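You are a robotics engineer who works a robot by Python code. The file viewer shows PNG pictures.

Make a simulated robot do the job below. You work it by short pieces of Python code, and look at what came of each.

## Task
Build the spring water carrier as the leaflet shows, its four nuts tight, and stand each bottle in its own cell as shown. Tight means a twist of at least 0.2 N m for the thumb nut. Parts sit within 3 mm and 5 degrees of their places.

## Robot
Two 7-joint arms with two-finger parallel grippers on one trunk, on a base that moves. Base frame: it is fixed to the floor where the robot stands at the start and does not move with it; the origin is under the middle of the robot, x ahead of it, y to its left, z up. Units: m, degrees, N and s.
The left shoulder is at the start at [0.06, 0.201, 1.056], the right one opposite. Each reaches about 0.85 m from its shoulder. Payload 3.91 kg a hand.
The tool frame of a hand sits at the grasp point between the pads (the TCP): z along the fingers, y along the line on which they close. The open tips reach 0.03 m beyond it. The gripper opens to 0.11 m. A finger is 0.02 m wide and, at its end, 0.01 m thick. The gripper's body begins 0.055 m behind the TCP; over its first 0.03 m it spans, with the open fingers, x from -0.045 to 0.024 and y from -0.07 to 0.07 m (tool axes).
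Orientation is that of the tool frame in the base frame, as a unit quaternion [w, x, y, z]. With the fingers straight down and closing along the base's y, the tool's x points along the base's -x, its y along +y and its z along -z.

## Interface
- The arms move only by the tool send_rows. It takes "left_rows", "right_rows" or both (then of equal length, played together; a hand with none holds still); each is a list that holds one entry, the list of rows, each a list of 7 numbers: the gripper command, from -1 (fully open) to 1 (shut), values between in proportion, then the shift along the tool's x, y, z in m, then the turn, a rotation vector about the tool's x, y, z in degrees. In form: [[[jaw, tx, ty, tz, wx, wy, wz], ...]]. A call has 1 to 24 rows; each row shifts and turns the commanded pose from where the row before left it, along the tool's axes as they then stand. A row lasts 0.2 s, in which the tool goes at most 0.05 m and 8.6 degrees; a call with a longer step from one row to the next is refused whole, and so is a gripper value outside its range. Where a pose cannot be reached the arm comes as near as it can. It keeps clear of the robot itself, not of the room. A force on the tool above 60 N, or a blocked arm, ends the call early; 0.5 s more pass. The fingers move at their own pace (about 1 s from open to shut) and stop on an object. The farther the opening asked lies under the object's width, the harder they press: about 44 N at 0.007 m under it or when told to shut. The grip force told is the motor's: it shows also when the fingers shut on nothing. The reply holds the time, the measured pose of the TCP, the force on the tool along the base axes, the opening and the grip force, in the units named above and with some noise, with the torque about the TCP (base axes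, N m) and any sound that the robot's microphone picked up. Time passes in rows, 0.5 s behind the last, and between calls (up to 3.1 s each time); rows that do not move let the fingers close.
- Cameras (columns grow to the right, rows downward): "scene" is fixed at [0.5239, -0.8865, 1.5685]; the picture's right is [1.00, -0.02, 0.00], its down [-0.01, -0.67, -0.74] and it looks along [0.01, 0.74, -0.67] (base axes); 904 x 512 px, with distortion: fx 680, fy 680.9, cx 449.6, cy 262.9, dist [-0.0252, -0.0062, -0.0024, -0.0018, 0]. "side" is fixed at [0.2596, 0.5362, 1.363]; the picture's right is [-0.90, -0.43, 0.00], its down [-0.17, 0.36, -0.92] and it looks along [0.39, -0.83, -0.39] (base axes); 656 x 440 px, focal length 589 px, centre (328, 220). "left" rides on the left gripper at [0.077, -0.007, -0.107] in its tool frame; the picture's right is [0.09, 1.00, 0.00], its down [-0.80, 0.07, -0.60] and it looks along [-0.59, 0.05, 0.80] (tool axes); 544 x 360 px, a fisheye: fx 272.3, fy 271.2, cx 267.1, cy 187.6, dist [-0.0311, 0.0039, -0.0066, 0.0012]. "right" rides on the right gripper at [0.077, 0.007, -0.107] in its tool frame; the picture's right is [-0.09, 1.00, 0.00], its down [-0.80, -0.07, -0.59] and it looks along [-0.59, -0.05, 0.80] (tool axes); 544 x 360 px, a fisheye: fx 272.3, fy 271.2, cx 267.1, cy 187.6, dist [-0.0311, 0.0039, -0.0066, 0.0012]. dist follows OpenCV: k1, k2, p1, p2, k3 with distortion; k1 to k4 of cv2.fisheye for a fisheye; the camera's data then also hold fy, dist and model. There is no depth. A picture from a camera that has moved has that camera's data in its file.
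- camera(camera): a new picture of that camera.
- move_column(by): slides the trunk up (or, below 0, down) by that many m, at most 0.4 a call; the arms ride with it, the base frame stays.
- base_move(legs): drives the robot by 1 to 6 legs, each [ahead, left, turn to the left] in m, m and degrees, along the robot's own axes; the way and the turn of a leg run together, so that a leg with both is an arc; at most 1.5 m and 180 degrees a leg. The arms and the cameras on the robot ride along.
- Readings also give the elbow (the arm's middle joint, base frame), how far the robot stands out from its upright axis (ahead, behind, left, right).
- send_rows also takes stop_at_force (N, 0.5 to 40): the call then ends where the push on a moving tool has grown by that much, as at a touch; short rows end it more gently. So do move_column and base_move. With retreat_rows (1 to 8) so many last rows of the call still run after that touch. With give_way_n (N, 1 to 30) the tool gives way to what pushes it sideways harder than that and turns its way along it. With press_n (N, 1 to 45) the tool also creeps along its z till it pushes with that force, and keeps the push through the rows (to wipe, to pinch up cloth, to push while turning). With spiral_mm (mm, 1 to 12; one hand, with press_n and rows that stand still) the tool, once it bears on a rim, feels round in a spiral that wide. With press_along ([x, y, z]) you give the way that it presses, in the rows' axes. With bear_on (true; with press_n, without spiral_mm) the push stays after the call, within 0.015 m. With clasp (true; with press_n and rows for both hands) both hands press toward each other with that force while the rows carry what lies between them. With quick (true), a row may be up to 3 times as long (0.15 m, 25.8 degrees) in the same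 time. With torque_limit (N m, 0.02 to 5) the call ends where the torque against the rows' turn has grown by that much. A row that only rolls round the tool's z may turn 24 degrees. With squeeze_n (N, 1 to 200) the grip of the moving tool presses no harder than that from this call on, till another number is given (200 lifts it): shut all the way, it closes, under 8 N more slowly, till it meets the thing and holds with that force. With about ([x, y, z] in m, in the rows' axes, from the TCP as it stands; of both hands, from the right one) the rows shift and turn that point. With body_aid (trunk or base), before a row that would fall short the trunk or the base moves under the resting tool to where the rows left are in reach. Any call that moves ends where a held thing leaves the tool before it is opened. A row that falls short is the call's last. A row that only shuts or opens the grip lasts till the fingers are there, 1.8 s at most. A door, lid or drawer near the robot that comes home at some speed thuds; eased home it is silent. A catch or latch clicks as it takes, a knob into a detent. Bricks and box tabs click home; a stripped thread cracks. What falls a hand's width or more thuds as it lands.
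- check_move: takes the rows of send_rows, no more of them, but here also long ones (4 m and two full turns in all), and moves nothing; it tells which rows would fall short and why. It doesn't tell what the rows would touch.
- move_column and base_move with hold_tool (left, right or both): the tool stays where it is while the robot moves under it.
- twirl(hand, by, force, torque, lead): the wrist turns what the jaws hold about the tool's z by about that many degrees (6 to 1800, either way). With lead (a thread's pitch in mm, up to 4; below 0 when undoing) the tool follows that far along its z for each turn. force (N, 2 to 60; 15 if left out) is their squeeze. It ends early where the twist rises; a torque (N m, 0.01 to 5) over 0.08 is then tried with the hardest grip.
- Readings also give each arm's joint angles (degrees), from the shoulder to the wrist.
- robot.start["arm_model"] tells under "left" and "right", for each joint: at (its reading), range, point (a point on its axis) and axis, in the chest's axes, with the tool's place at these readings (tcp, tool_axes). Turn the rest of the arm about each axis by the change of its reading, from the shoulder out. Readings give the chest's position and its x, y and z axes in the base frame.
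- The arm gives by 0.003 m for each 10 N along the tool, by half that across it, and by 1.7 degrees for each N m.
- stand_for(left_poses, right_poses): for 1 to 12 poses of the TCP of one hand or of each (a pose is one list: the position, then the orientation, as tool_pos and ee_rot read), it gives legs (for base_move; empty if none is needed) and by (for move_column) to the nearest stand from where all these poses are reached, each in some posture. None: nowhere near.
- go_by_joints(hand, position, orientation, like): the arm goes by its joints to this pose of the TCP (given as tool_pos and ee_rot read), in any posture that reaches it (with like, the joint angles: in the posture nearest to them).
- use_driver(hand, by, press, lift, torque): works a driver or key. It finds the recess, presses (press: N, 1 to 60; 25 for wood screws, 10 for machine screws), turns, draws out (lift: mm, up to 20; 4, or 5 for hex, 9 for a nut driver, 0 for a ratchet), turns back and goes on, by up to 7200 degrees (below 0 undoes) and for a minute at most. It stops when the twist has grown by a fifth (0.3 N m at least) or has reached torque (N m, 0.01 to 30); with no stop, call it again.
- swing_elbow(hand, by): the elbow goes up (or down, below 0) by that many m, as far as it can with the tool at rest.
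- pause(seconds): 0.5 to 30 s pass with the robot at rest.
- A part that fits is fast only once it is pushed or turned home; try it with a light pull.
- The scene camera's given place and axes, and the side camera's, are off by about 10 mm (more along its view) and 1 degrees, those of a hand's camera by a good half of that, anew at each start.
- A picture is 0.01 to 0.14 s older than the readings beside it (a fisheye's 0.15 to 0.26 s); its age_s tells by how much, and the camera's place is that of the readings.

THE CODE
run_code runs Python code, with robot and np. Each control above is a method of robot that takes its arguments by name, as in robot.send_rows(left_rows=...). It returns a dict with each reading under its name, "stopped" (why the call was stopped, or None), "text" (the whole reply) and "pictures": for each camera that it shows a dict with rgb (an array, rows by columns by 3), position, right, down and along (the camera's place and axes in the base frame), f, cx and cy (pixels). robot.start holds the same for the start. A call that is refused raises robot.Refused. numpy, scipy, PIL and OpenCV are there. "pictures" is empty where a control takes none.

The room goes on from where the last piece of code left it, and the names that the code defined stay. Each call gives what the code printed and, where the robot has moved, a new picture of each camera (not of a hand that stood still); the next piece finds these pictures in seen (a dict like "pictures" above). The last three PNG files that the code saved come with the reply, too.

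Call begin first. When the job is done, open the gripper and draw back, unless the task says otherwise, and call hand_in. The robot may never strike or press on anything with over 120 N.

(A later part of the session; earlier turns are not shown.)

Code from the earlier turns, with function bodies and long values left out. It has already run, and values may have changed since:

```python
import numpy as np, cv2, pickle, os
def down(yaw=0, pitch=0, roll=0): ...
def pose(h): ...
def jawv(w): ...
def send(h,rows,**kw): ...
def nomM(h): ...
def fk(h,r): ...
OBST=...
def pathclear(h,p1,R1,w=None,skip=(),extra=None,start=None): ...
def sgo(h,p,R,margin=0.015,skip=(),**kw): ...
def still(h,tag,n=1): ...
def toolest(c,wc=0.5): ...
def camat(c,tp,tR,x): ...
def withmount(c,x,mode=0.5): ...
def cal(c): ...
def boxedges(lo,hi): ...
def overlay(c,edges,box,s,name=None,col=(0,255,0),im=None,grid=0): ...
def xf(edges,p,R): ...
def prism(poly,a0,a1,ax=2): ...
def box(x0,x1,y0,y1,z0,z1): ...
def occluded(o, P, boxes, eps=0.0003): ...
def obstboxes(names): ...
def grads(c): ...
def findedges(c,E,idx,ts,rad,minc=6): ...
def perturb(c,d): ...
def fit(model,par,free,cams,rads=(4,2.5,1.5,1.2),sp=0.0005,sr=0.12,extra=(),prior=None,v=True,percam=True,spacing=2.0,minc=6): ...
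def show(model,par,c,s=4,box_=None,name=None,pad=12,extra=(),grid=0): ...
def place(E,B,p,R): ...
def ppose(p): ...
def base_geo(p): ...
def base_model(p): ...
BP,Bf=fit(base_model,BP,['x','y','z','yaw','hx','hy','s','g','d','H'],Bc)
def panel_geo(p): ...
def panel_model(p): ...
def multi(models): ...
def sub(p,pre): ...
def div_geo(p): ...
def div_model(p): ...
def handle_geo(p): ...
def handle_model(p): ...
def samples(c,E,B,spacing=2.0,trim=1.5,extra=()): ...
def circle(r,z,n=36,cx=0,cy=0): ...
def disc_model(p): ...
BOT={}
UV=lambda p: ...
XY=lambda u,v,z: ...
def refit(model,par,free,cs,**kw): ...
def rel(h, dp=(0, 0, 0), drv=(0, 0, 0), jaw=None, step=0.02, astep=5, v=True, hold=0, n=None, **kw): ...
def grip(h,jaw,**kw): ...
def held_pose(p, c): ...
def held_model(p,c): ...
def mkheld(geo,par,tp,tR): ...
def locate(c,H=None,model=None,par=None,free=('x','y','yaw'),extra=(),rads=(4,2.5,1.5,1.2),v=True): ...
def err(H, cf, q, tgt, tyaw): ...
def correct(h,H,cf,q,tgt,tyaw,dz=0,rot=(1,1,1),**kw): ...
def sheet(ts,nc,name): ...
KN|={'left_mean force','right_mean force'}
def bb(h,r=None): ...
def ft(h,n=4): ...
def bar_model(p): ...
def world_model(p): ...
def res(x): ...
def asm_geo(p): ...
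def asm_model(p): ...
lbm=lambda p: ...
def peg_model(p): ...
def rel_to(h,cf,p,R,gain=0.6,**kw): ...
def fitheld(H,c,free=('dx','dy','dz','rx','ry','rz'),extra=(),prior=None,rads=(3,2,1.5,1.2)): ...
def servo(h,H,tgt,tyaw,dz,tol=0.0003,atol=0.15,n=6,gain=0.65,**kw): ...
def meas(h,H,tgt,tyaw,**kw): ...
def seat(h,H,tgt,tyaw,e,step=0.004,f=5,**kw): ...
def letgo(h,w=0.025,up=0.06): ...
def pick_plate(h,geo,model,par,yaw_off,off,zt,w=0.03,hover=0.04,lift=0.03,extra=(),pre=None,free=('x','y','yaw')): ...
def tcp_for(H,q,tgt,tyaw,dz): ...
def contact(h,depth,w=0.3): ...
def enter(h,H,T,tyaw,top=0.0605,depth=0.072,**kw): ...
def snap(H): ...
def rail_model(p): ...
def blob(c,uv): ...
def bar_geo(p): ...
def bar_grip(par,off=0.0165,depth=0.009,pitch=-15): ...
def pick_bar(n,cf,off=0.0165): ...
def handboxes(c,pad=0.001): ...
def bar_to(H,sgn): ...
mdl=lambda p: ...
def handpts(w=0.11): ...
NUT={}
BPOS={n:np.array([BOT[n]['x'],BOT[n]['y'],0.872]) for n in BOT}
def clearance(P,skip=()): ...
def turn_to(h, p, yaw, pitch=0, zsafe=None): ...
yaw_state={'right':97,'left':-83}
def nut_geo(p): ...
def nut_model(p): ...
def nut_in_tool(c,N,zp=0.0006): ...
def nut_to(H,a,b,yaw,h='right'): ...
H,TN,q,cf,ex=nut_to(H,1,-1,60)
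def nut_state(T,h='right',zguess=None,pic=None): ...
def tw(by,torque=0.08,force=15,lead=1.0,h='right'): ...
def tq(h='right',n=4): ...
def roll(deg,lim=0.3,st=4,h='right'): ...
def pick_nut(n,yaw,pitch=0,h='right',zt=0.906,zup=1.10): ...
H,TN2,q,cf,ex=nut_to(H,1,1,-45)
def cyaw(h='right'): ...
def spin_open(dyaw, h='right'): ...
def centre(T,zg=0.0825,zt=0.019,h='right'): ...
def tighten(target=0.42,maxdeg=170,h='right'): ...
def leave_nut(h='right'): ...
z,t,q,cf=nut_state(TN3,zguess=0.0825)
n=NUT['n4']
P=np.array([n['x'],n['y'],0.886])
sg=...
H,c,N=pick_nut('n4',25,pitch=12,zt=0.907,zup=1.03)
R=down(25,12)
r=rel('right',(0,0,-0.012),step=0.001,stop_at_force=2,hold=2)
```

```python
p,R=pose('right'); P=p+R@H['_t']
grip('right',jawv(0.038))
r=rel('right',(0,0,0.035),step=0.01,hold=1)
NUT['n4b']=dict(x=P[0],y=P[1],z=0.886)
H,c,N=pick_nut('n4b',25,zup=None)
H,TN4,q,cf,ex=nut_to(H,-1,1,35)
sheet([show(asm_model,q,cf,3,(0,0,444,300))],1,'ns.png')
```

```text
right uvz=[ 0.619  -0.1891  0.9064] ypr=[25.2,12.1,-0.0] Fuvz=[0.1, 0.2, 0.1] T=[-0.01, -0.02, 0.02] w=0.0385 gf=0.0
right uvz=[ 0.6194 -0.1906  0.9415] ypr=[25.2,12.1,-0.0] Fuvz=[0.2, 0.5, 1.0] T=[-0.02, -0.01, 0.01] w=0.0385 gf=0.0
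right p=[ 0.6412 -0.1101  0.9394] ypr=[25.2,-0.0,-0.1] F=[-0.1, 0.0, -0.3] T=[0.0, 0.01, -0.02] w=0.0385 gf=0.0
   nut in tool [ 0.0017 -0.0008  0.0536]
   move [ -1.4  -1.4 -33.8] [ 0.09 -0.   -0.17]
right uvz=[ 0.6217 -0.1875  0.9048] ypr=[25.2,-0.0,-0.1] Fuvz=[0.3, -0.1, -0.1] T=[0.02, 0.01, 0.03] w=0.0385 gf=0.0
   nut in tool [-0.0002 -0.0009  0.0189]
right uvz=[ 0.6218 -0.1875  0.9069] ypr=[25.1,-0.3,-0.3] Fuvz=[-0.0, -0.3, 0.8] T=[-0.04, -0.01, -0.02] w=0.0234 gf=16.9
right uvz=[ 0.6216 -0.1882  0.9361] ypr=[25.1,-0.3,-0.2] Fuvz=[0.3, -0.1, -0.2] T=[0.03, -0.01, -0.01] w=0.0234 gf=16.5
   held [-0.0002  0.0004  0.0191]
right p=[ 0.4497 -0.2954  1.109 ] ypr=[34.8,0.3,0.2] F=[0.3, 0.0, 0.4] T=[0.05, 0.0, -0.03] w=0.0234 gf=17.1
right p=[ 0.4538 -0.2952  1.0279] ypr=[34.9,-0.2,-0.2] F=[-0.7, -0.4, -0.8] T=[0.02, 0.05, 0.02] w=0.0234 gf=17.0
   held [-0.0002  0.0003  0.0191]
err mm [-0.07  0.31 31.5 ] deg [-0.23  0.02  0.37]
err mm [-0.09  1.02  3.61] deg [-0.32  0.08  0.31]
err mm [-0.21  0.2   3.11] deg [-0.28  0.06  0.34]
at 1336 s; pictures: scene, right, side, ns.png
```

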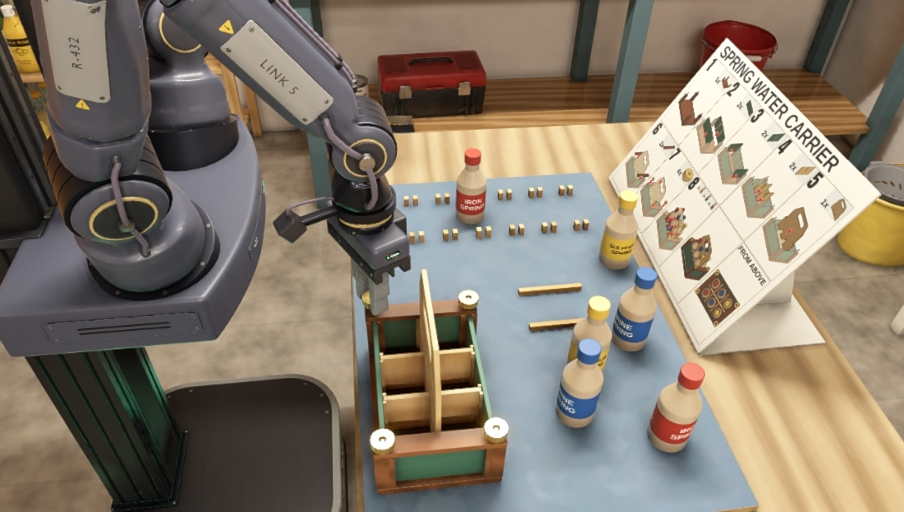

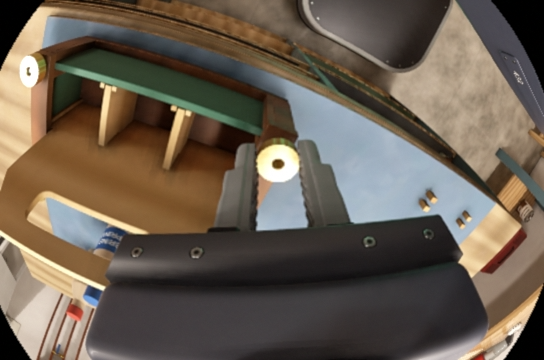

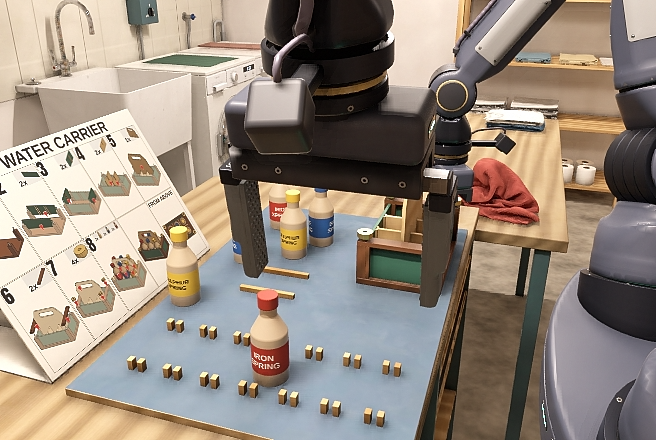

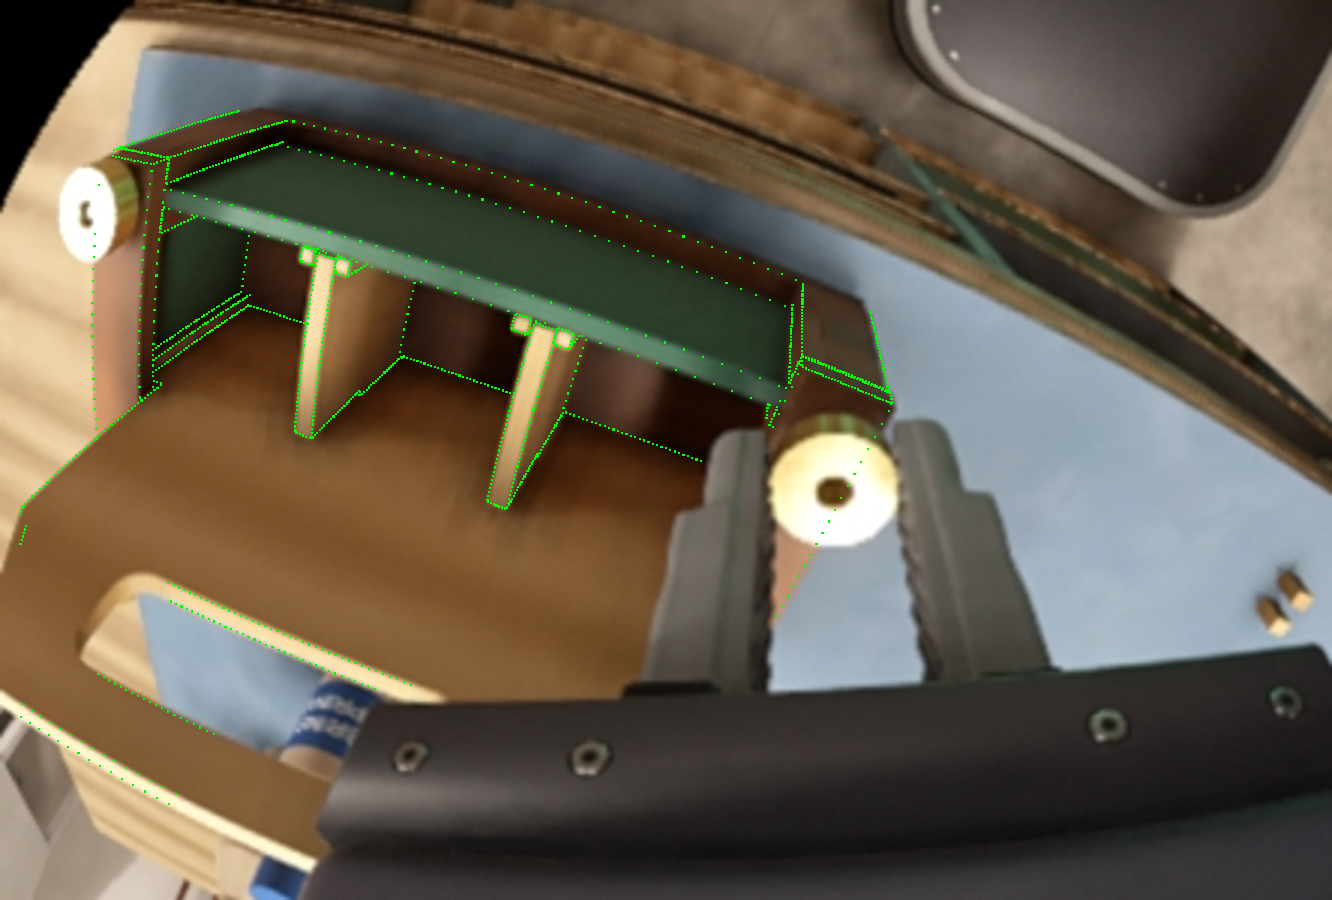

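```python
BP.update({k:q[k] for k in ('x','y','yaw')})
z0=pose('right')[0][2]
r=rel('right',(0,0,-0.0105),step=0.001,stop_at_force=3,hold=2); dz=pose('right')[0][2]-z0; print(r['stopped'],dz)
print(tq())
z,t,q,cf=nut_state(TN4,zguess=0.0935+0.0031+dz)
assert z<0.0885 and dz<-0.008
r=tw(720); print([ (k,r[k]) for k in r if k not in KN], r['stopped'])
z,t,q,cf=nut_state(TN4,zguess=0.085)
```

```text
right uvz=[ 0.4142 -0.349   0.9908] ypr=[34.9,-0.2,-0.2] Fuvz=[-1.5, 0.8, -1.5] T=[-0.01, 0.04, 0.0] w=0.0234 gf=17.0 STOP:stopped in row 10 (right hand): the force on the tool changed by as much as was asked; the commanded pose now 
stopped in row 10 (right hand): the force on the tool changed by as much as was asked; the commanded pose now lies on the row's line, as far along as the tool got -0.008499999999999952
(np.float64(0.025), array([-0.7667,  0.6483, -2.5525]), np.float64(34.91282998874852))
nut top z 0.0881 dxy [ 0.2 -0.3] | tcp-stud [ 0.4 -0.7] mm, tcp over nut top 0.0189 | carrier uv [ 0.4741 -0.4462] yaw 6.77
right uvz=[ 0.4142 -0.3471  0.9891] ypr=[-145.6,0.1,-0.4] Fuvz=[-0.0, 0.4, -0.5] T=[-0.03, 0.01, 0.02] w=0.0367 gf=0.2 |fingers rolled:720.0 |strokes:5 [-50.8, 37.9, -73.1, 127.2, 28.7, 37.7, 113.7] t 1380.5
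[('fingers rolled', 720.0), ('strokes', 5)] None
nut top z 0.0837 dxy [ 0.3 -0.6] | tcp-stud [ 0.4 -0.8] mm, tcp over nut top 0.0216 | carrier uv [ 0.4732 -0.4453] yaw 6.47
at 1381 s; pictures: scene, right, side
```

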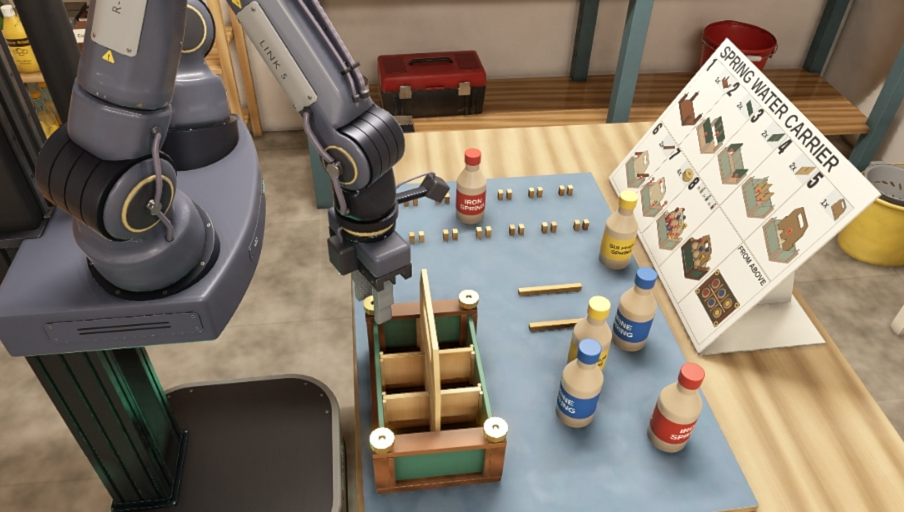

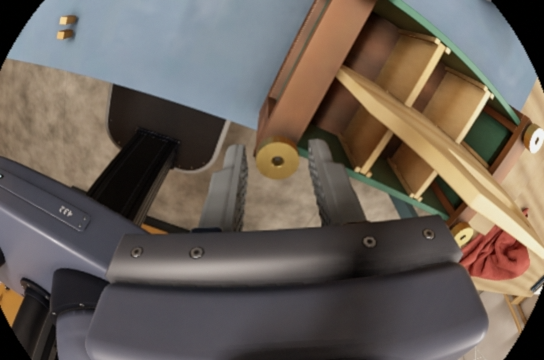

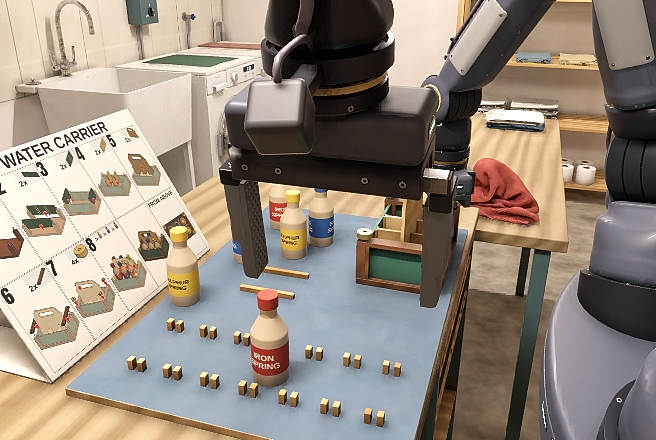

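```python
q=centre(TN4,zg=0.0845)
r=tw(900); print([ (k,r[k]) for k in r if k not in KN], r['stopped'])
assert r['stopped'] and 'twist' in r['stopped']
y=cyaw(); y=y-360 if y>90 else y
spin_open(30-y)
q=centre(TN4)
h4=tighten(maxdeg=200)
z,t,q,cf=nut_state(TN4,zguess=0.0825)
```

```text
nut top z 0.0838 dxy [ 0.3 -0.6] | tcp-stud [ 0.5 -0.8] mm, tcp over nut top 0.0216 | carrier uv [ 0.4731 -0.4453] yaw 6.47
nut top z 0.0836 dxy [ 0.3 -0.8] | tcp-stud [ 0.5 -0.6] mm, tcp over nut top 0.0198 | carrier uv [ 0.4737 -0.446 ] yaw 6.43
nut top z 0.0836 dxy [ 0.4 -0.7] | tcp-stud [ 0.4 -0.1] mm, tcp over nut top 0.0204 | carrier uv [ 0.4736 -0.4461] yaw 6.39
right uvz=[ 0.4162 -0.347   0.9879] ypr=[-68.8,-0.5,-0.5] Fuvz=[-0.4, 0.1, -0.4] T=[-0.0, -0.03, 0.02] w=0.0378 gf=0.0 STOP:the twist at the wrist rose to the torque asked for |fingers rolled:677.0 |strokes:6 [-39.1, 26.1, -54.5, 126.9, 2.8, 33.8, 61.8] t 1440.3
[('fingers rolled', 677.0), ('strokes', 6)] the twist at the wrist rose to the torque asked for
right uvz=[ 0.4161 -0.3475  0.9875] ypr=[30.0,-0.6,0.9] Fuvz=[0.6, -0.1, 1.1] T=[-0.01, -0.02, 0.0] w=0.0378 gf=0.0 [-17.8, 18.9, -28.5, 126.8, -18.2, 35.4, -17.3]
nut top z 0.0842 dxy [ 0.3 -0.3] | tcp-stud [ 1.4 -0.9] mm, tcp over nut top 0.0199 | carrier uv [ 0.4739 -0.4453] yaw 6.12
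nut top z 0.0842 dxy [ 0.3 -0.4] | tcp-stud [-0.6 -0.4] mm, tcp over nut top 0.0183 | carrier uv [ 0.4734 -0.4445] yaw 6.13
nut top z 0.0841 dxy [ 0.3 -0.4] | tcp-stud [ 0.6 -0.4] mm, tcp over nut top 0.0177 | carrier uv [ 0.4734 -0.4445] yaw 6.16
nut top z 0.0842 dxy [ 0.3 -0.4] | tcp-stud [ 0.6 -0.3] mm, tcp over nut top 0.0177 | carrier uv [ 0.4734 -0.4445] yaw 6.17
right uvz=[ 0.4152 -0.3456  0.9859] ypr=[29.9,-0.5,0.8] Fuvz=[-0.1, -1.1, 1.8] T=[0.02, -0.0, -0.02] w=0.0239 gf=44.2
turned 165 T [0.1, 0.13, 0.14, 0.14, 0.16, 0.22, 0.18, 0.19, 0.25, 0.19, 0.28, 0.28, 0.3, 0.27, 0.3, 0.33, 0.3, 0.33, 0.36, 0.32, 0.39, 0.39, 0.38, 0.44, 0.4, 0.44]
(np.float64(0.18), array([ 2.7905, -1.0277,  1.11  ]), np.float64(-134.7149539620095)) [-49.1, 36.1, -69.7, 127.3, 25.2, 35.9, 106.8]
nut top z 0.0831 dxy [ 0.  -0.3] | tcp-stud [ 0.2 -0.4] mm, tcp over nut top 0.0185 | carrier uv [ 0.4725 -0.4445] yaw 5.64
at 1478 s; pictures: scene, right, side
```

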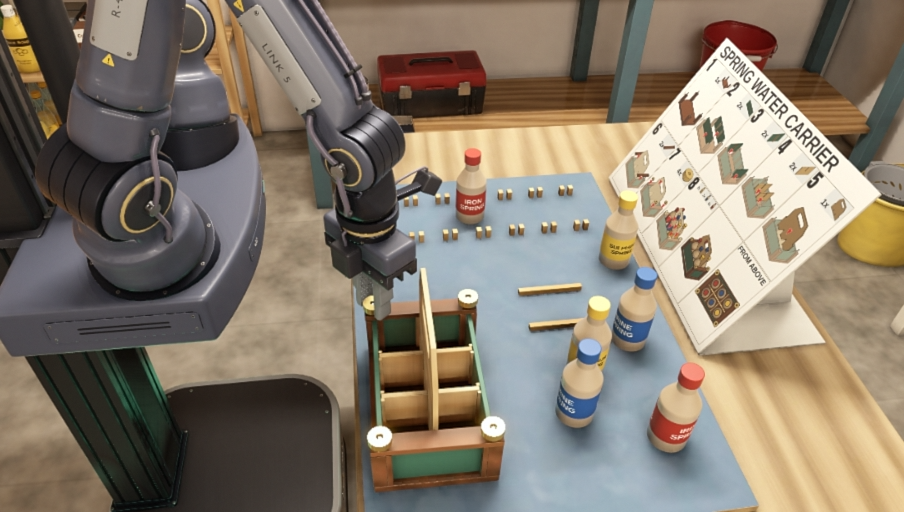

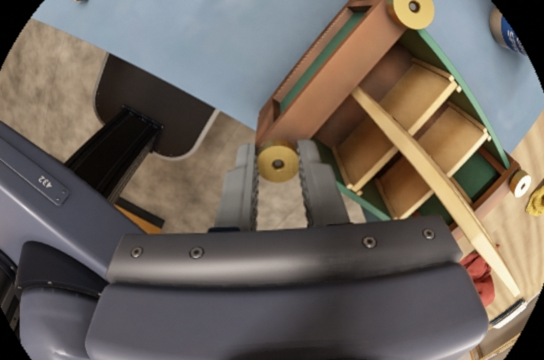

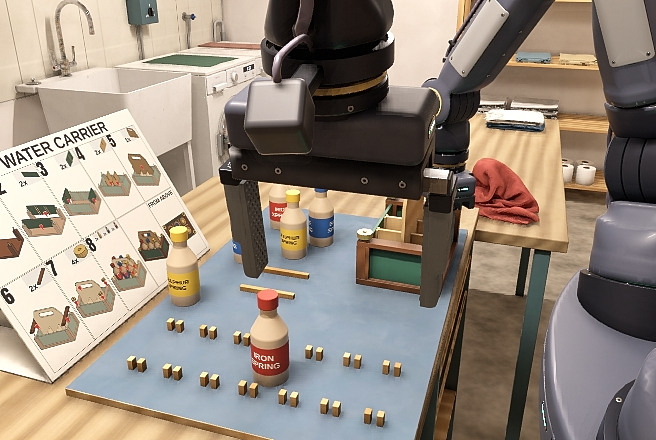

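```python
BP.update({k:q[k] for k in ('x','y','yaw')})
def upd_obst():
    B,RB=ppose(BP)
    for k in ['base']+['h%d'%i for i in range(7)]:
        o=OBST[k]; OBST[k]=(B[0],B[1],BP['yaw'],)+tuple(o[3:])
    for a in (-1,1):
        for b in (-1,1):
            s=B+RB@[a*0.0604,b*0.0984,0]; OBST['st%d%d'%(a,b)]=(s[0],s[1],BP['yaw'],0.0128,0.0128,0.967)
print(OBST['st11'])
upd_obst()
leave_nut()
def recheck(T,yaw):
    B,RB=ppose(BP); s=B+RB@[T[0],T[1],0]
    turn_to('right',[s[0],s[1],1.115],yaw)
    assert sgo('right',[s[0],s[1],1.003],down(yaw),margin=0.003,step=0.015)
    z,t,q,cf=nut_state(T,zguess=0.0825)
    e=np.array([T[0]-t[0],T[1]-t[1],0.0825+0.0195-t[2]])
    r=rel('right',UV(RB@e),step=0.003,hold=2,stop_at_force=4); assert not r['stopped']
    centre(T)
    grip('right',1.0,squeeze_n=200); hist=[]
    for i in range(6):
        r=send('right',[[1,0,0,0,0,0,1.25]]*4,torque_limit=0.8); hist.append(r['right_ft_torque'][2])
        if r['stopped'] or (i>=2 and np.mean(hist[-3:])>0.41): break
    print('T',hist,r['stopped']); z,t,q,cf=nut_state(T,zguess=0.0825); BP.update({k:q[k] for k in ('x','y','yaw')}); upd_obst()
    yaw_state['right']=cyaw(); leave_nut()
recheck(TN2,-20)
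```

```text
(np.float64(0.5726070760665513), np.float64(-0.2835868919476607), 7, 0.003, 0.003, 0.964)
right uvz=[ 0.414  -0.3446  0.9842] ypr=[-134.8,0.2,-0.8] Fuvz=[1.3, -0.1, 0.5] T=[0.0, 0.0, -0.04] w=0.0364 gf=0.0
right uvz=[ 0.414  -0.344   1.1148] ypr=[-135.0,0.2,-0.7] Fuvz=[-0.5, 0.4, 0.3] T=[0.02, -0.05, -0.02] w=0.0364 gf=0.1
right p=[ 0.5727 -0.2792  1.114 ] ypr=[-19.9,-0.1,-0.1] F=[-0.6, 0.0, -0.5] T=[-0.01, -0.02, 0.0] w=0.0364 gf=0.0
right p=[ 0.5745 -0.2802  1.0041] ypr=[-20.0,-0.2,-0.0] F=[-0.3, -0.1, -0.3] T=[-0.02, -0.02, 0.02] w=0.0364 gf=0.1
nut top z 0.0823 dxy [-0.2 -0.7] | tcp-stud [ 0.5 -0.8] mm, tcp over nut top 0.0368 | carrier uv [ 0.473  -0.4445] yaw 5.81
right uvz=[ 0.5352 -0.3488  0.9858] ypr=[-20.0,-0.2,-0.0] Fuvz=[0.2, 0.5, 0.3] T=[0.03, -0.03, -0.02] w=0.0364 gf=0.1
nut top z 0.0822 dxy [-0.2 -0.7] | tcp-stud [ 0.4 -0.7] mm, tcp over nut top 0.0203 | carrier uv [ 0.4722 -0.4449] yaw 5.81
nut top z 0.0824 dxy [-0.1 -0.6] | tcp-stud [ 0.4 -0.2] mm, tcp over nut top 0.0198 | carrier uv [ 0.4726 -0.4436] yaw 5.81
right uvz=[ 0.5352 -0.3477  0.9856] ypr=[-20.0,-0.2,-0.3] Fuvz=[-0.1, -1.4, 0.3] T=[-0.07, 0.03, 0.02] w=0.0243 gf=43.7
T [0.29, 0.44, 0.48, 0.4] None
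nut top z 0.0832 dxy [-0.1 -0.3] | tcp-stud [-0.7 -0.4] mm, tcp over nut top 0.0188 | carrier uv [ 0.4721 -0.4431] yaw 5.49
right uvz=[ 0.5346 -0.3471  0.9859] ypr=[-39.8,-0.1,-0.1] Fuvz=[-0.3, -0.7, -0.7] T=[0.02, -0.01, -0.02] w=0.0354 gf=0.0
right uvz=[ 0.5349 -0.3467  1.116 ] ypr=[-39.8,-0.2,-0.2] Fuvz=[-0.2, 0.7, 0.4] T=[0.01, -0.0, 0.01] w=0.0354 gf=0.1
at 1504 s; pictures: scene, right, side
```

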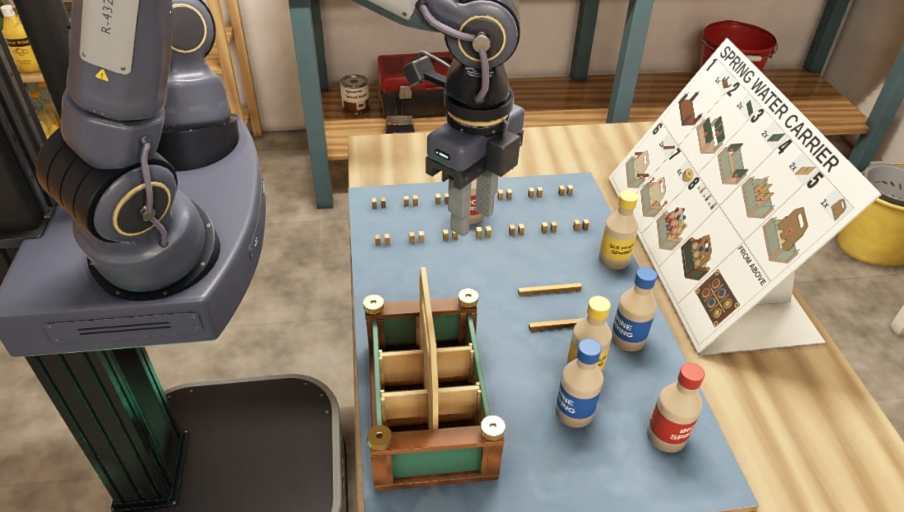

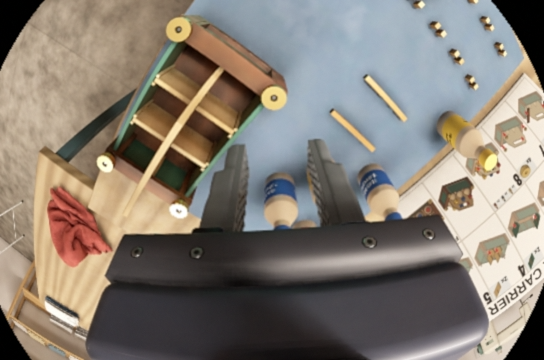

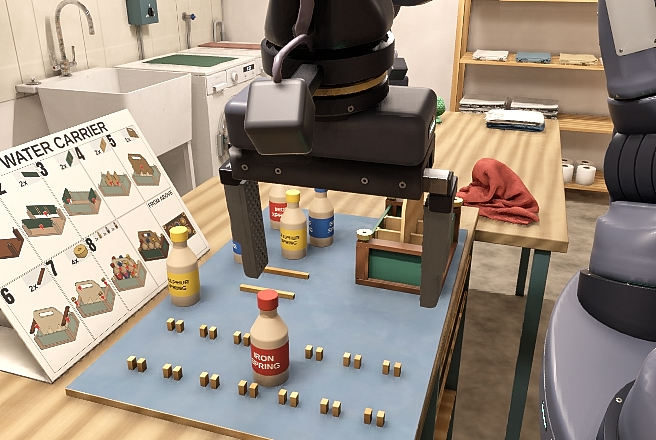

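```python
recheck(TN,50)
print(BP['yaw'],UV(ppose(BP)[0]))
```

```text
right p=[ 0.5907 -0.4761  1.1137] ypr=[49.6,0.2,0.3] F=[0.2, -1.0, -0.5] T=[0.04, -0.03, -0.01] w=0.0354 gf=0.1
right p=[ 0.5909 -0.4736  1.0023] ypr=[49.7,0.2,-0.5] F=[-0.1, 0.3, 0.5] T=[0.01, 0.02, -0.01] w=0.0354 gf=0.0
nut top z 0.0821 dxy [-0.2 -0. ] | tcp-stud [-1.2  0. ] mm, tcp over nut top 0.0366 | carrier uv [ 0.4727 -0.4425] yaw 5.68
right uvz=[ 0.5307 -0.5419  0.9879] ypr=[49.7,0.2,-0.5] Fuvz=[0.0, 0.1, 0.1] T=[0.03, -0.0, -0.03] w=0.0354 gf=0.1
nut top z 0.0823 dxy [-0.2 -0.1] | tcp-stud [-0.  -0.6] mm, tcp over nut top 0.0198 | carrier uv [ 0.4725 -0.4421] yaw 5.68
right uvz=[ 0.5305 -0.5419  0.9883] ypr=[50.1,0.2,-0.2] Fuvz=[-0.3, 0.3, 0.0] T=[0.02, 0.04, -0.02] w=0.0249 gf=44.0
T [0.25, 0.18, 0.08, -0.06, 0.29, 0.34] None
nut top z 0.0818 dxy [ 0. -0.] | tcp-stud [-0.6 -0.4] mm, tcp over nut top 0.0206 | carrier uv [ 0.4734 -0.4422] yaw 5.66
right uvz=[ 0.5306 -0.542   0.9884] ypr=[19.9,0.2,-0.0] Fuvz=[0.1, -0.1, -0.7] T=[-0.01, 0.02, -0.01] w=0.0358 gf=0.0
right uvz=[ 0.5321 -0.5429  1.1157] ypr=[19.8,0.2,-0.0] Fuvz=[-0.5, 0.1, 0.1] T=[-0.0, -0.02, -0.01] w=0.0358 gf=0.1
5.660345329805253 [ 0.4734 -0.4422  0.8838]
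at 1525 s; pictures: scene, right, side
```

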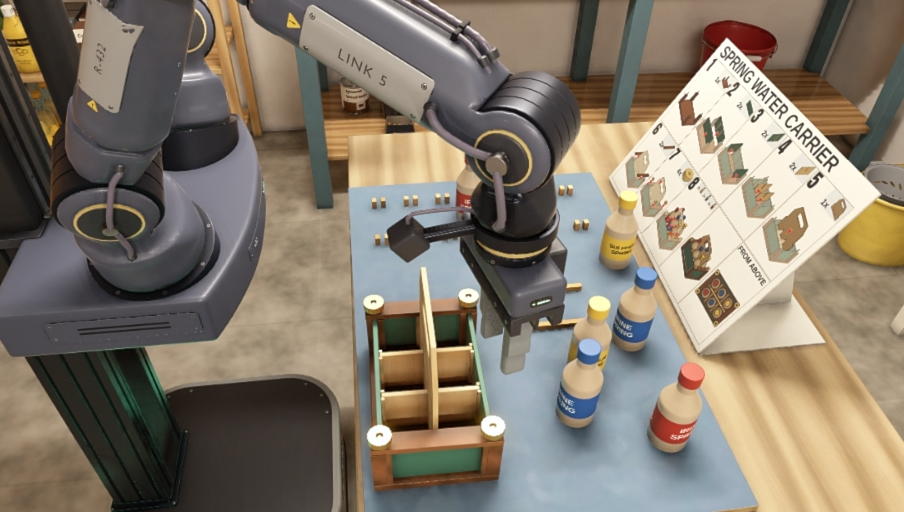

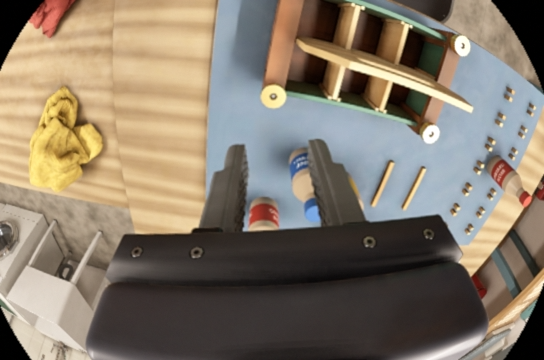

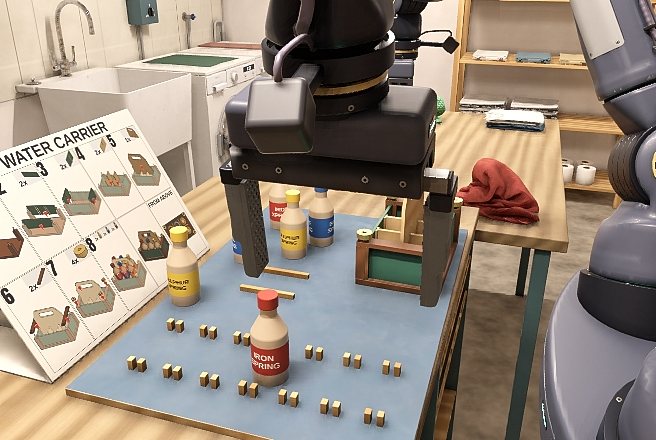

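```python
print({k:(round(float(v),4)) for k,v in BP.items() if k!='_parts'})
E,B_=asm_geo(BP); print(E.shape)
for lo,hi,t,r in B_:
    C=np.array([[x,y,z] for x in (lo[0],hi[0]) for y in (lo[1],hi[1]) for z in (lo[2],hi[2])])@r.T+t
    print((C.min(0)*1000).round(1),(C.max(0)*1000).round(1))
print(circle(0.01,0.5,4))
turn_to('right',XY(0.70,-0.42,1.09),7)
c=cal(still('right','lf'))
from PIL import Image
Image.fromarray(c['rgb']).resize((1632,1080),Image.LANCZOS).save('v.png')
```

```text
{'x': 0.5237, 'y': -0.3812, 'z': 0.8838, 'yaw': 5.6603, 'hx': 0.071, 'hy': 0.1091, 's': 0.0216, 'g': 0.0068, 'd': 0.0058, 'H': 0.0605, 't': 0.008, 'x.w1': 0.0007, 'y.w1': 0.0002, 'x.w2': 0.0001, 'y.w2': 0.0, 'x.e1': 0.0001, 'y.e1': 0.0001, 'x.e2': 0.0003, 'y.e2': -0.0001, 'z.w1': 0.0, 'z.w2': 0.0, 'z.e1': 0.0, 'z.e2': 0.0, 'x.d1': -0.0002, 'y.d1': 0.0004, 'x.d2': -0.0003, 'y.d2': 0.0009, 'z.d1': 0.0, 'z.d2': 0.0, 'x.h': -0.0004, 'y.h': 0.0012, 'ry.h': 0.0595, 'x.r1': 0.0002, 'y.r1': 0.0003, 'x.r2': -0.0004, 'y.r2': -0.0003, 'z.r1': 0.0004, 'z.r2': 0.0007}
(422, 2, 3)
[ -71.  -109.1   -8. ] [ 71.  109.1   0. ]
[ -71.  -109.1    0. ] [-55.2 -93.3  60.5]
[ -71.  -109.1    0. ] [ -49.4 -101.7   60.5]
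[ -71.  -109.1    0. ] [-63.6 -87.5  60.5]
[-56.8 -94.9   0. ] [-49.4 -87.5  60.5]
[ -64.2 -102.3   61. ] [-56.2 -94.3  80.5]
[-71.   93.3   0. ] [-55.2 109.1  60.5]
[-71.  101.7   0. ] [-49.4 109.1  60.5]
[-71.   87.5   0. ] [-63.6 109.1  60.5]
[-56.8  87.5   0. ] [-49.4  94.9  60.5]
[-64.2  94.3  61. ] [-56.2 102.3  80.5]
[  55.2 -109.1    0. ] [ 71.  -93.3  60.5]
[  49.4 -109.1    0. ] [  71.  -101.7   60.5]
[  63.6 -109.1    0. ] [ 71.  -87.5  60.5]
[ 49.4 -94.9   0. ] [ 56.8 -87.5  60.5]
[  56.2 -102.3   61. ] [ 64.2 -94.3  80.5]
[55.2 93.3  0. ] [ 71.  109.1  60.5]
[ 49.4 101.7   0. ] [ 71.  109.1  60.5]
[63.6 87.5  0. ] [ 71.  109.1  60.5]
[49.4 87.5  0. ] [56.8 94.9 60.5]
[56.2 94.3 61. ] [ 64.2 102.3  80.5]
[-62.2 -92.2   0. ] [-56.8  92.6  60. ]
[-56.8 -37.2   0. ] [-52.5 -33.   60. ]
[-56.8 -26.5   0. ] [-52.5 -22.4  60. ]
[-56.8  22.7   0. ] [-52.5  26.9  60. ]
[-56.8  33.3   0. ] [-52.5  37.5  60. ]
[ 57.6 -92.4   0. ] [63.  92.4 60. ]
[53.3 33.2  0. ] [57.6 37.4 60. ]
[53.3 22.6  0. ] [57.6 26.7 60. ]
[ 53.3 -26.7   0. ] [ 57.6 -22.5  60. ]
[ 53.3 -37.3   0. ] [ 57.6 -33.1  60. ]
[ -54.3 -100.9    0. ] [ 54.5 -95.5  60. ]
[  3.4 -95.5   0. ] [  7.6 -91.2  60. ]
[ -7.3 -95.5   0. ] [ -3.1 -91.2  60. ]
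[-54.1  95.5   0. ] [ 54.7 100.9  60. ]
[-7.1 91.3  0. ] [-2.9 95.5 60. ]
[ 3.5 91.3  0. ] [ 7.7 95.5 60. ]
[  3.7 -33.1   0. ] [ 56.2 -27.   60. ]
[-56.  -32.6   0. ] [ -3.4 -26.5  60. ]
[-56.  -33.1   0. ] [ 56.2 -26.5  29. ]
[ 3.6 27.   0. ] [56.1 33.1 60. ]
[-56.1  27.5   0. ] [-3.5 33.6 60. ]
[-56.1  27.    0. ] [56.1 33.6 29. ]
[ -2.9 -92.8  30.7] [ 2.9 94.2 59.9]
[ -2.9 -25.8  -0. ] [ 2.9 27.1 59.9]
[ -2.9 -84.1  30.7] [  2.9  85.5 125.5]
[ -2.8 -58.8 155. ] [  3.   60.1 170.4]
[ -2.9 -92.8  -0. ] [  2.9 -32.2  59.9]
[ -2.9 -58.8  59.9] [  3.  -41.3 170.4]
[ -2.9 -71.5  59.9] [  3.  -41.3 147.6]
[-2.9 33.5 -0. ] [ 2.9 94.2 59.9]
[-2.9 42.7 59.9] [  3.   60.1 170.4]
[-2.9 42.7 59.9] [  3.   72.8 147.6]
[ -71.  -109.    60.9] [ 71.4 -87.2  67.9]
[-71.6  87.2  61.2] [ 70.8 109.   68.2]
[(array([ 0.01  , -0.0005,  0.5   ]), array([0.01  , 0.0005, 0.5   ])), (array([0.0005, 0.01  , 0.5   ]), array([-0.0005,  0.01  ,  0.5   ])), (array([-0.01  ,  0.0005,  0.5   ]), array([-0.01  , -0.0005,  0.5   ])), (array([-0.0005, -0.01  ,  0.5   ]), array([ 0.0005, -0.01  ,  0.5   ]))]
right p=[ 0.7448 -0.3298  1.0893] ypr=[7.1,-0.1,-0.2] F=[0.1, -0.7, 0.7] T=[0.02, -0.02, -0.01] w=0.0358 gf=0.0
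at 1528 s; pictures: scene, right, side, v.png
```

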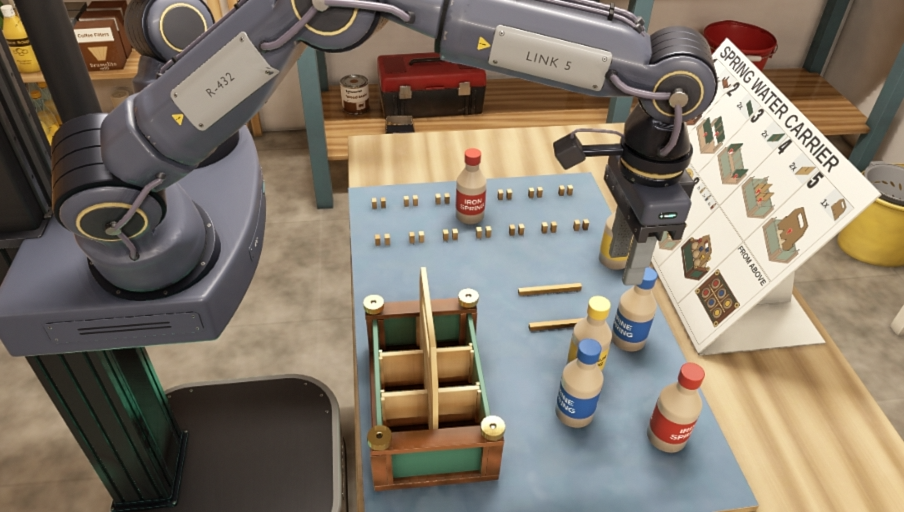

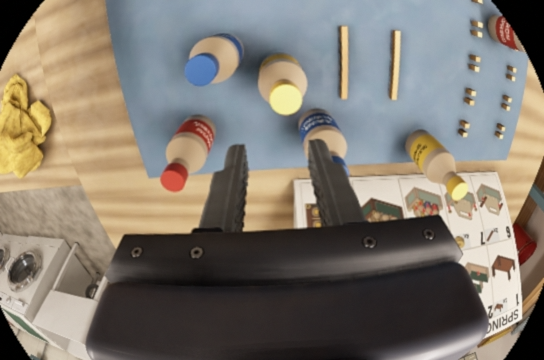

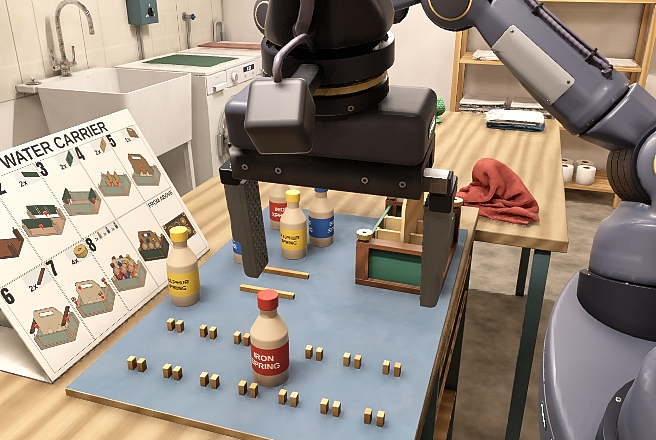

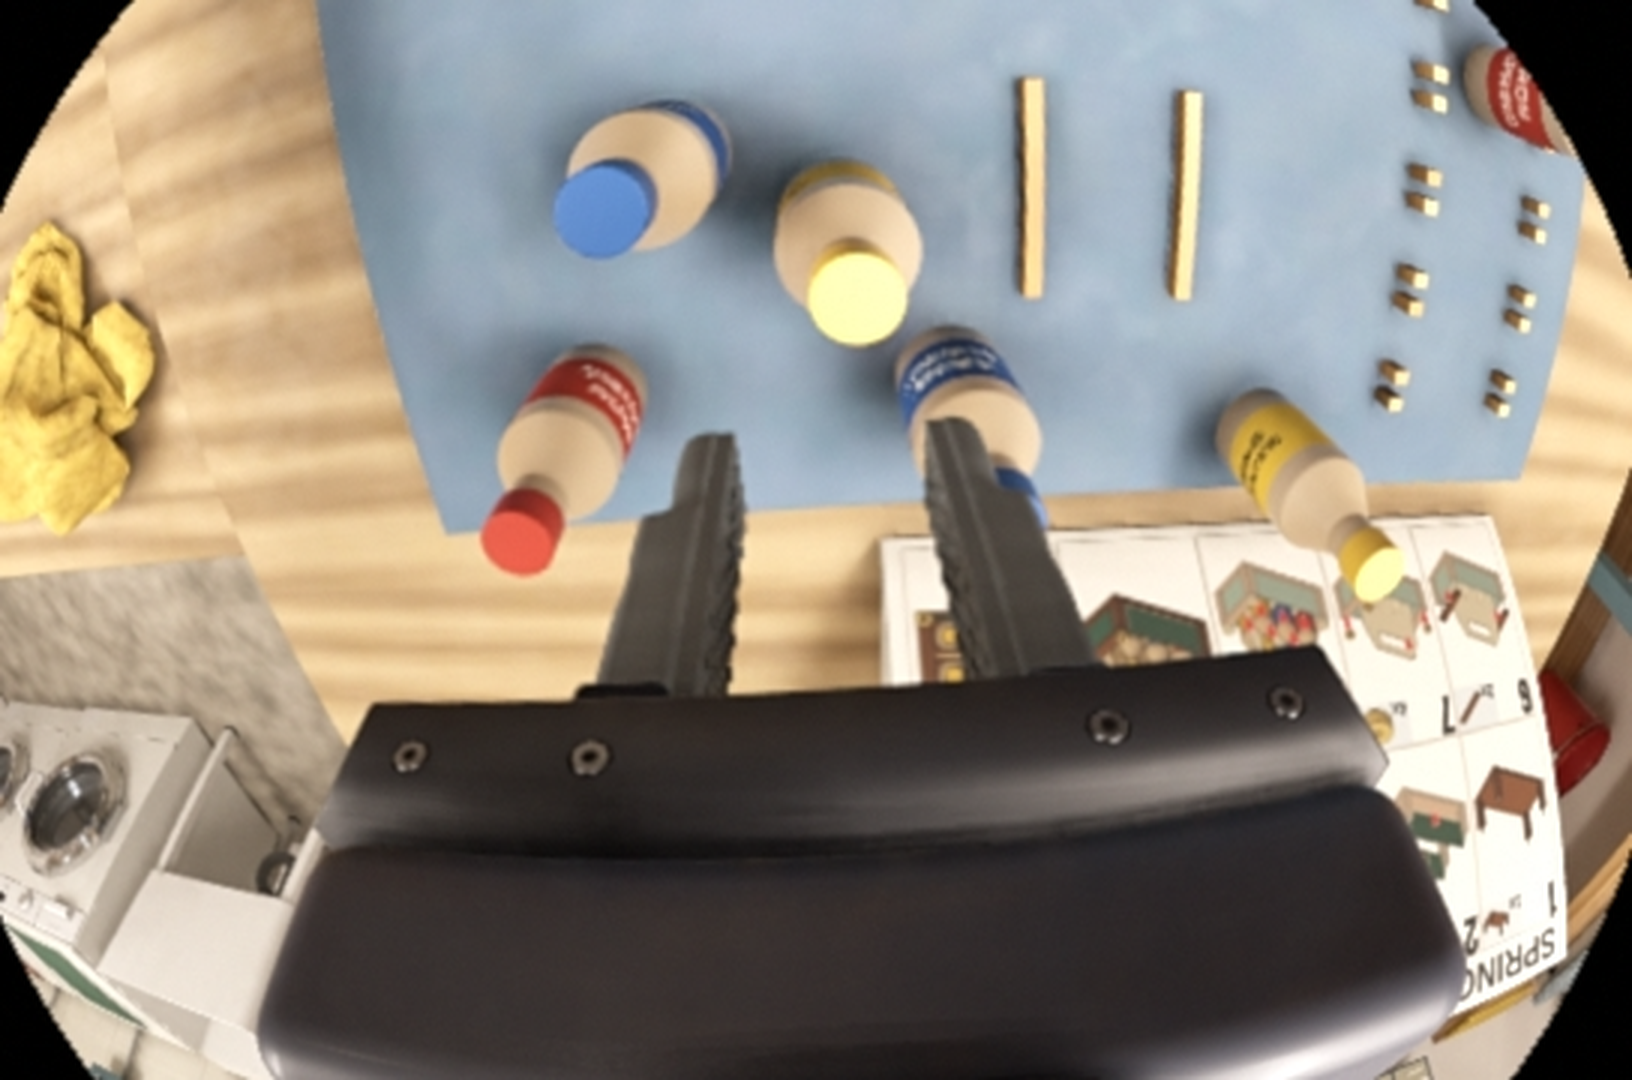

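```python
RC=0.0127; RBD=0.02375; HB=0.124
def cap_geo(p): return circle(p['r'],0,48),[]
def cap_model(p): return place(*cap_geo(p),*ppose(p))
def bot_occ(p): return circle(RC,0,12),[box(-.0128,.0128,-.0128,.0128,-.03,0),box(-.019,.019,-.019,.019,-.045,-.03),box(-.023,.023,-.023,.023,-HB,-.045)]
def foot_model(p):
    E=[e for e in circle(p['r'],0,72) if np.cos(np.arctan2(e[0][1],e[0][0])-p['az'])>0.55]
    return place(E,[],*ppose(p))
def cap_in_tool(c,C,zp=0.0006,rads=(4,2.5,1.5,1.2)):
    C,_=fit(cap_model,C,['x','y','z'],[c],rads=rads,percam=False,prior={'z':zp},v=False)
    return C,c['eR'].T@(ppose(C)[0]-c['ep'])
def foot(c,C):
    d=c['position']-ppose(C)[0]
    F=dict(x=C['x'],y=C['y'],z=C['z']-HB,yaw=0,r=RBD,az=np.arctan2(d[1],d[0]))
    F,_=fit(foot_model,F,['x','y'],[c],rads=(3,2,1.5,1.2),percam=False,v=False,minc=4)
    return F,np.array([F['x']-C['x'],F['y']-C['y']])*1000
def pick_bot(n,yaw,pitch=0,h='right',zup=1.08,gap=0.011):
    C=dict(x=BOT[n]['x'],y=BOT[n]['y'],z=0.996,yaw=0,r=RC); R=down(yaw,pitch)
    p=ppose(C)[0]-R[:,2]*gap
    if zup: turn_to(h,[p[0],p[1],zup],yaw,pitch)
    assert sgo(h,p+[0,0,0.032],R,margin=0.004,jaw=jawv(0.042),step=0.02)
    c=cal(still(h,'bot')); C,t=cap_in_tool(c,C); print('   cap in tool',t,'z',round(C['z'],4)); C['z']=0.996
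    r=rel_to(h,c,ppose(C)[0]-R[:,2]*gap,R,step=0.006,stop_at_force=2,hold=2); assert not r['stopped']
    for i in range(4):
        c=cal(still(h,'bot')); C['z']=0.996; C,t=cap_in_tool(c,C); print('   cap in tool',t)
        if abs(t[0])<0.0008 and abs(t[1])<0.0006: break
        if i<3: rel(h,UV(c['eR']@[t[0]*0.7,t[1]*0.7,0]),hold=2,v=False)
    F0,d0=foot(c,C); print('   foot standing',d0.round(1))
    grip(h,1.0,squeeze_n=25)
    r=rel(h,(0,0,0.03),step=0.005,stop_at_force=10,hold=3); assert not r['stopped']; print('   load',r[h+'_mean force'])
    c=cal(still(h,'bot')); P=c['ep']+c['eR']@(t*[1,0,1]); C.update(x=P[0],y=P[1],z=P[2]); C,t=cap_in_tool(c,C); F,d=foot(c,C); print('   held',t,'foot',d.round(1))
    Hb={'_geo':bot_occ,'_t':t,'_R':c['eR'].T.copy(),'dx':0,'dy':0,'dz':0,'rx':0,'ry':0,'rz':0,'_yaw':yaw,'_pitch':pitch,'_d0':d0}
    sheet([show(cap_model,C,c,5,(195,60,365,230)),show(foot_model,F,c,5,(195,60,365,230))],2,'bot.png')
    BPOS.pop(n,None)
    return Hb,c,C
Hb,c,C=pick_bot('blue2',7)
```

```text
right p=[ 0.7048 -0.3909  1.0818] ypr=[7.2,0.2,0.1] F=[-0.1, 0.8, -0.4] T=[0.0, 0.0, -0.04] w=0.0358 gf=0.1
right p=[ 0.7057 -0.3901  1.0394] ypr=[6.8,0.1,0.1] F=[0.2, 0.7, -1.1] T=[0.0, 0.01, 0.0] w=0.0422 gf=0.1
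   cap in tool [0.0001 0.0001 0.042 ] z 0.9962
   move [ -0.    0.2 -31.2] [-0.12  0.07  0.22]
right uvz=[ 0.6528 -0.4726  1.0076] ypr=[6.8,0.1,0.1] Fuvz=[-0.1, 0.3, -0.3] T=[0.01, -0.0, 0.01] w=0.0422 gf=0.1
   cap in tool [-0.0009 -0.0003  0.0111]
   cap in tool [-0.0008 -0.0003  0.0111]
   cap in tool [0.0004 0.0008 0.0109]
   cap in tool [-0.0001  0.0002  0.0107]
   foot standing [-0.  -0.2]
right uvz=[ 0.6531 -0.4733  1.0062] ypr=[7.1,-0.1,0.1] Fuvz=[0.0, -0.1, 0.0] T=[-0.03, -0.02, -0.03] w=0.0255 gf=21.8
right uvz=[ 0.6524 -0.4723  1.0364] ypr=[6.9,-0.2,0.1] Fuvz=[-0.1, 0.2, -2.3] T=[0.01, -0.02, 0.02] w=0.0254 gf=26.1
   load [-0.11, 0.15, -2.27]
   held [-0.0002  0.0005  0.0106] foot [-0.3 -0.7]
at 1541 s; pictures: scene, right, side, bot.png
```

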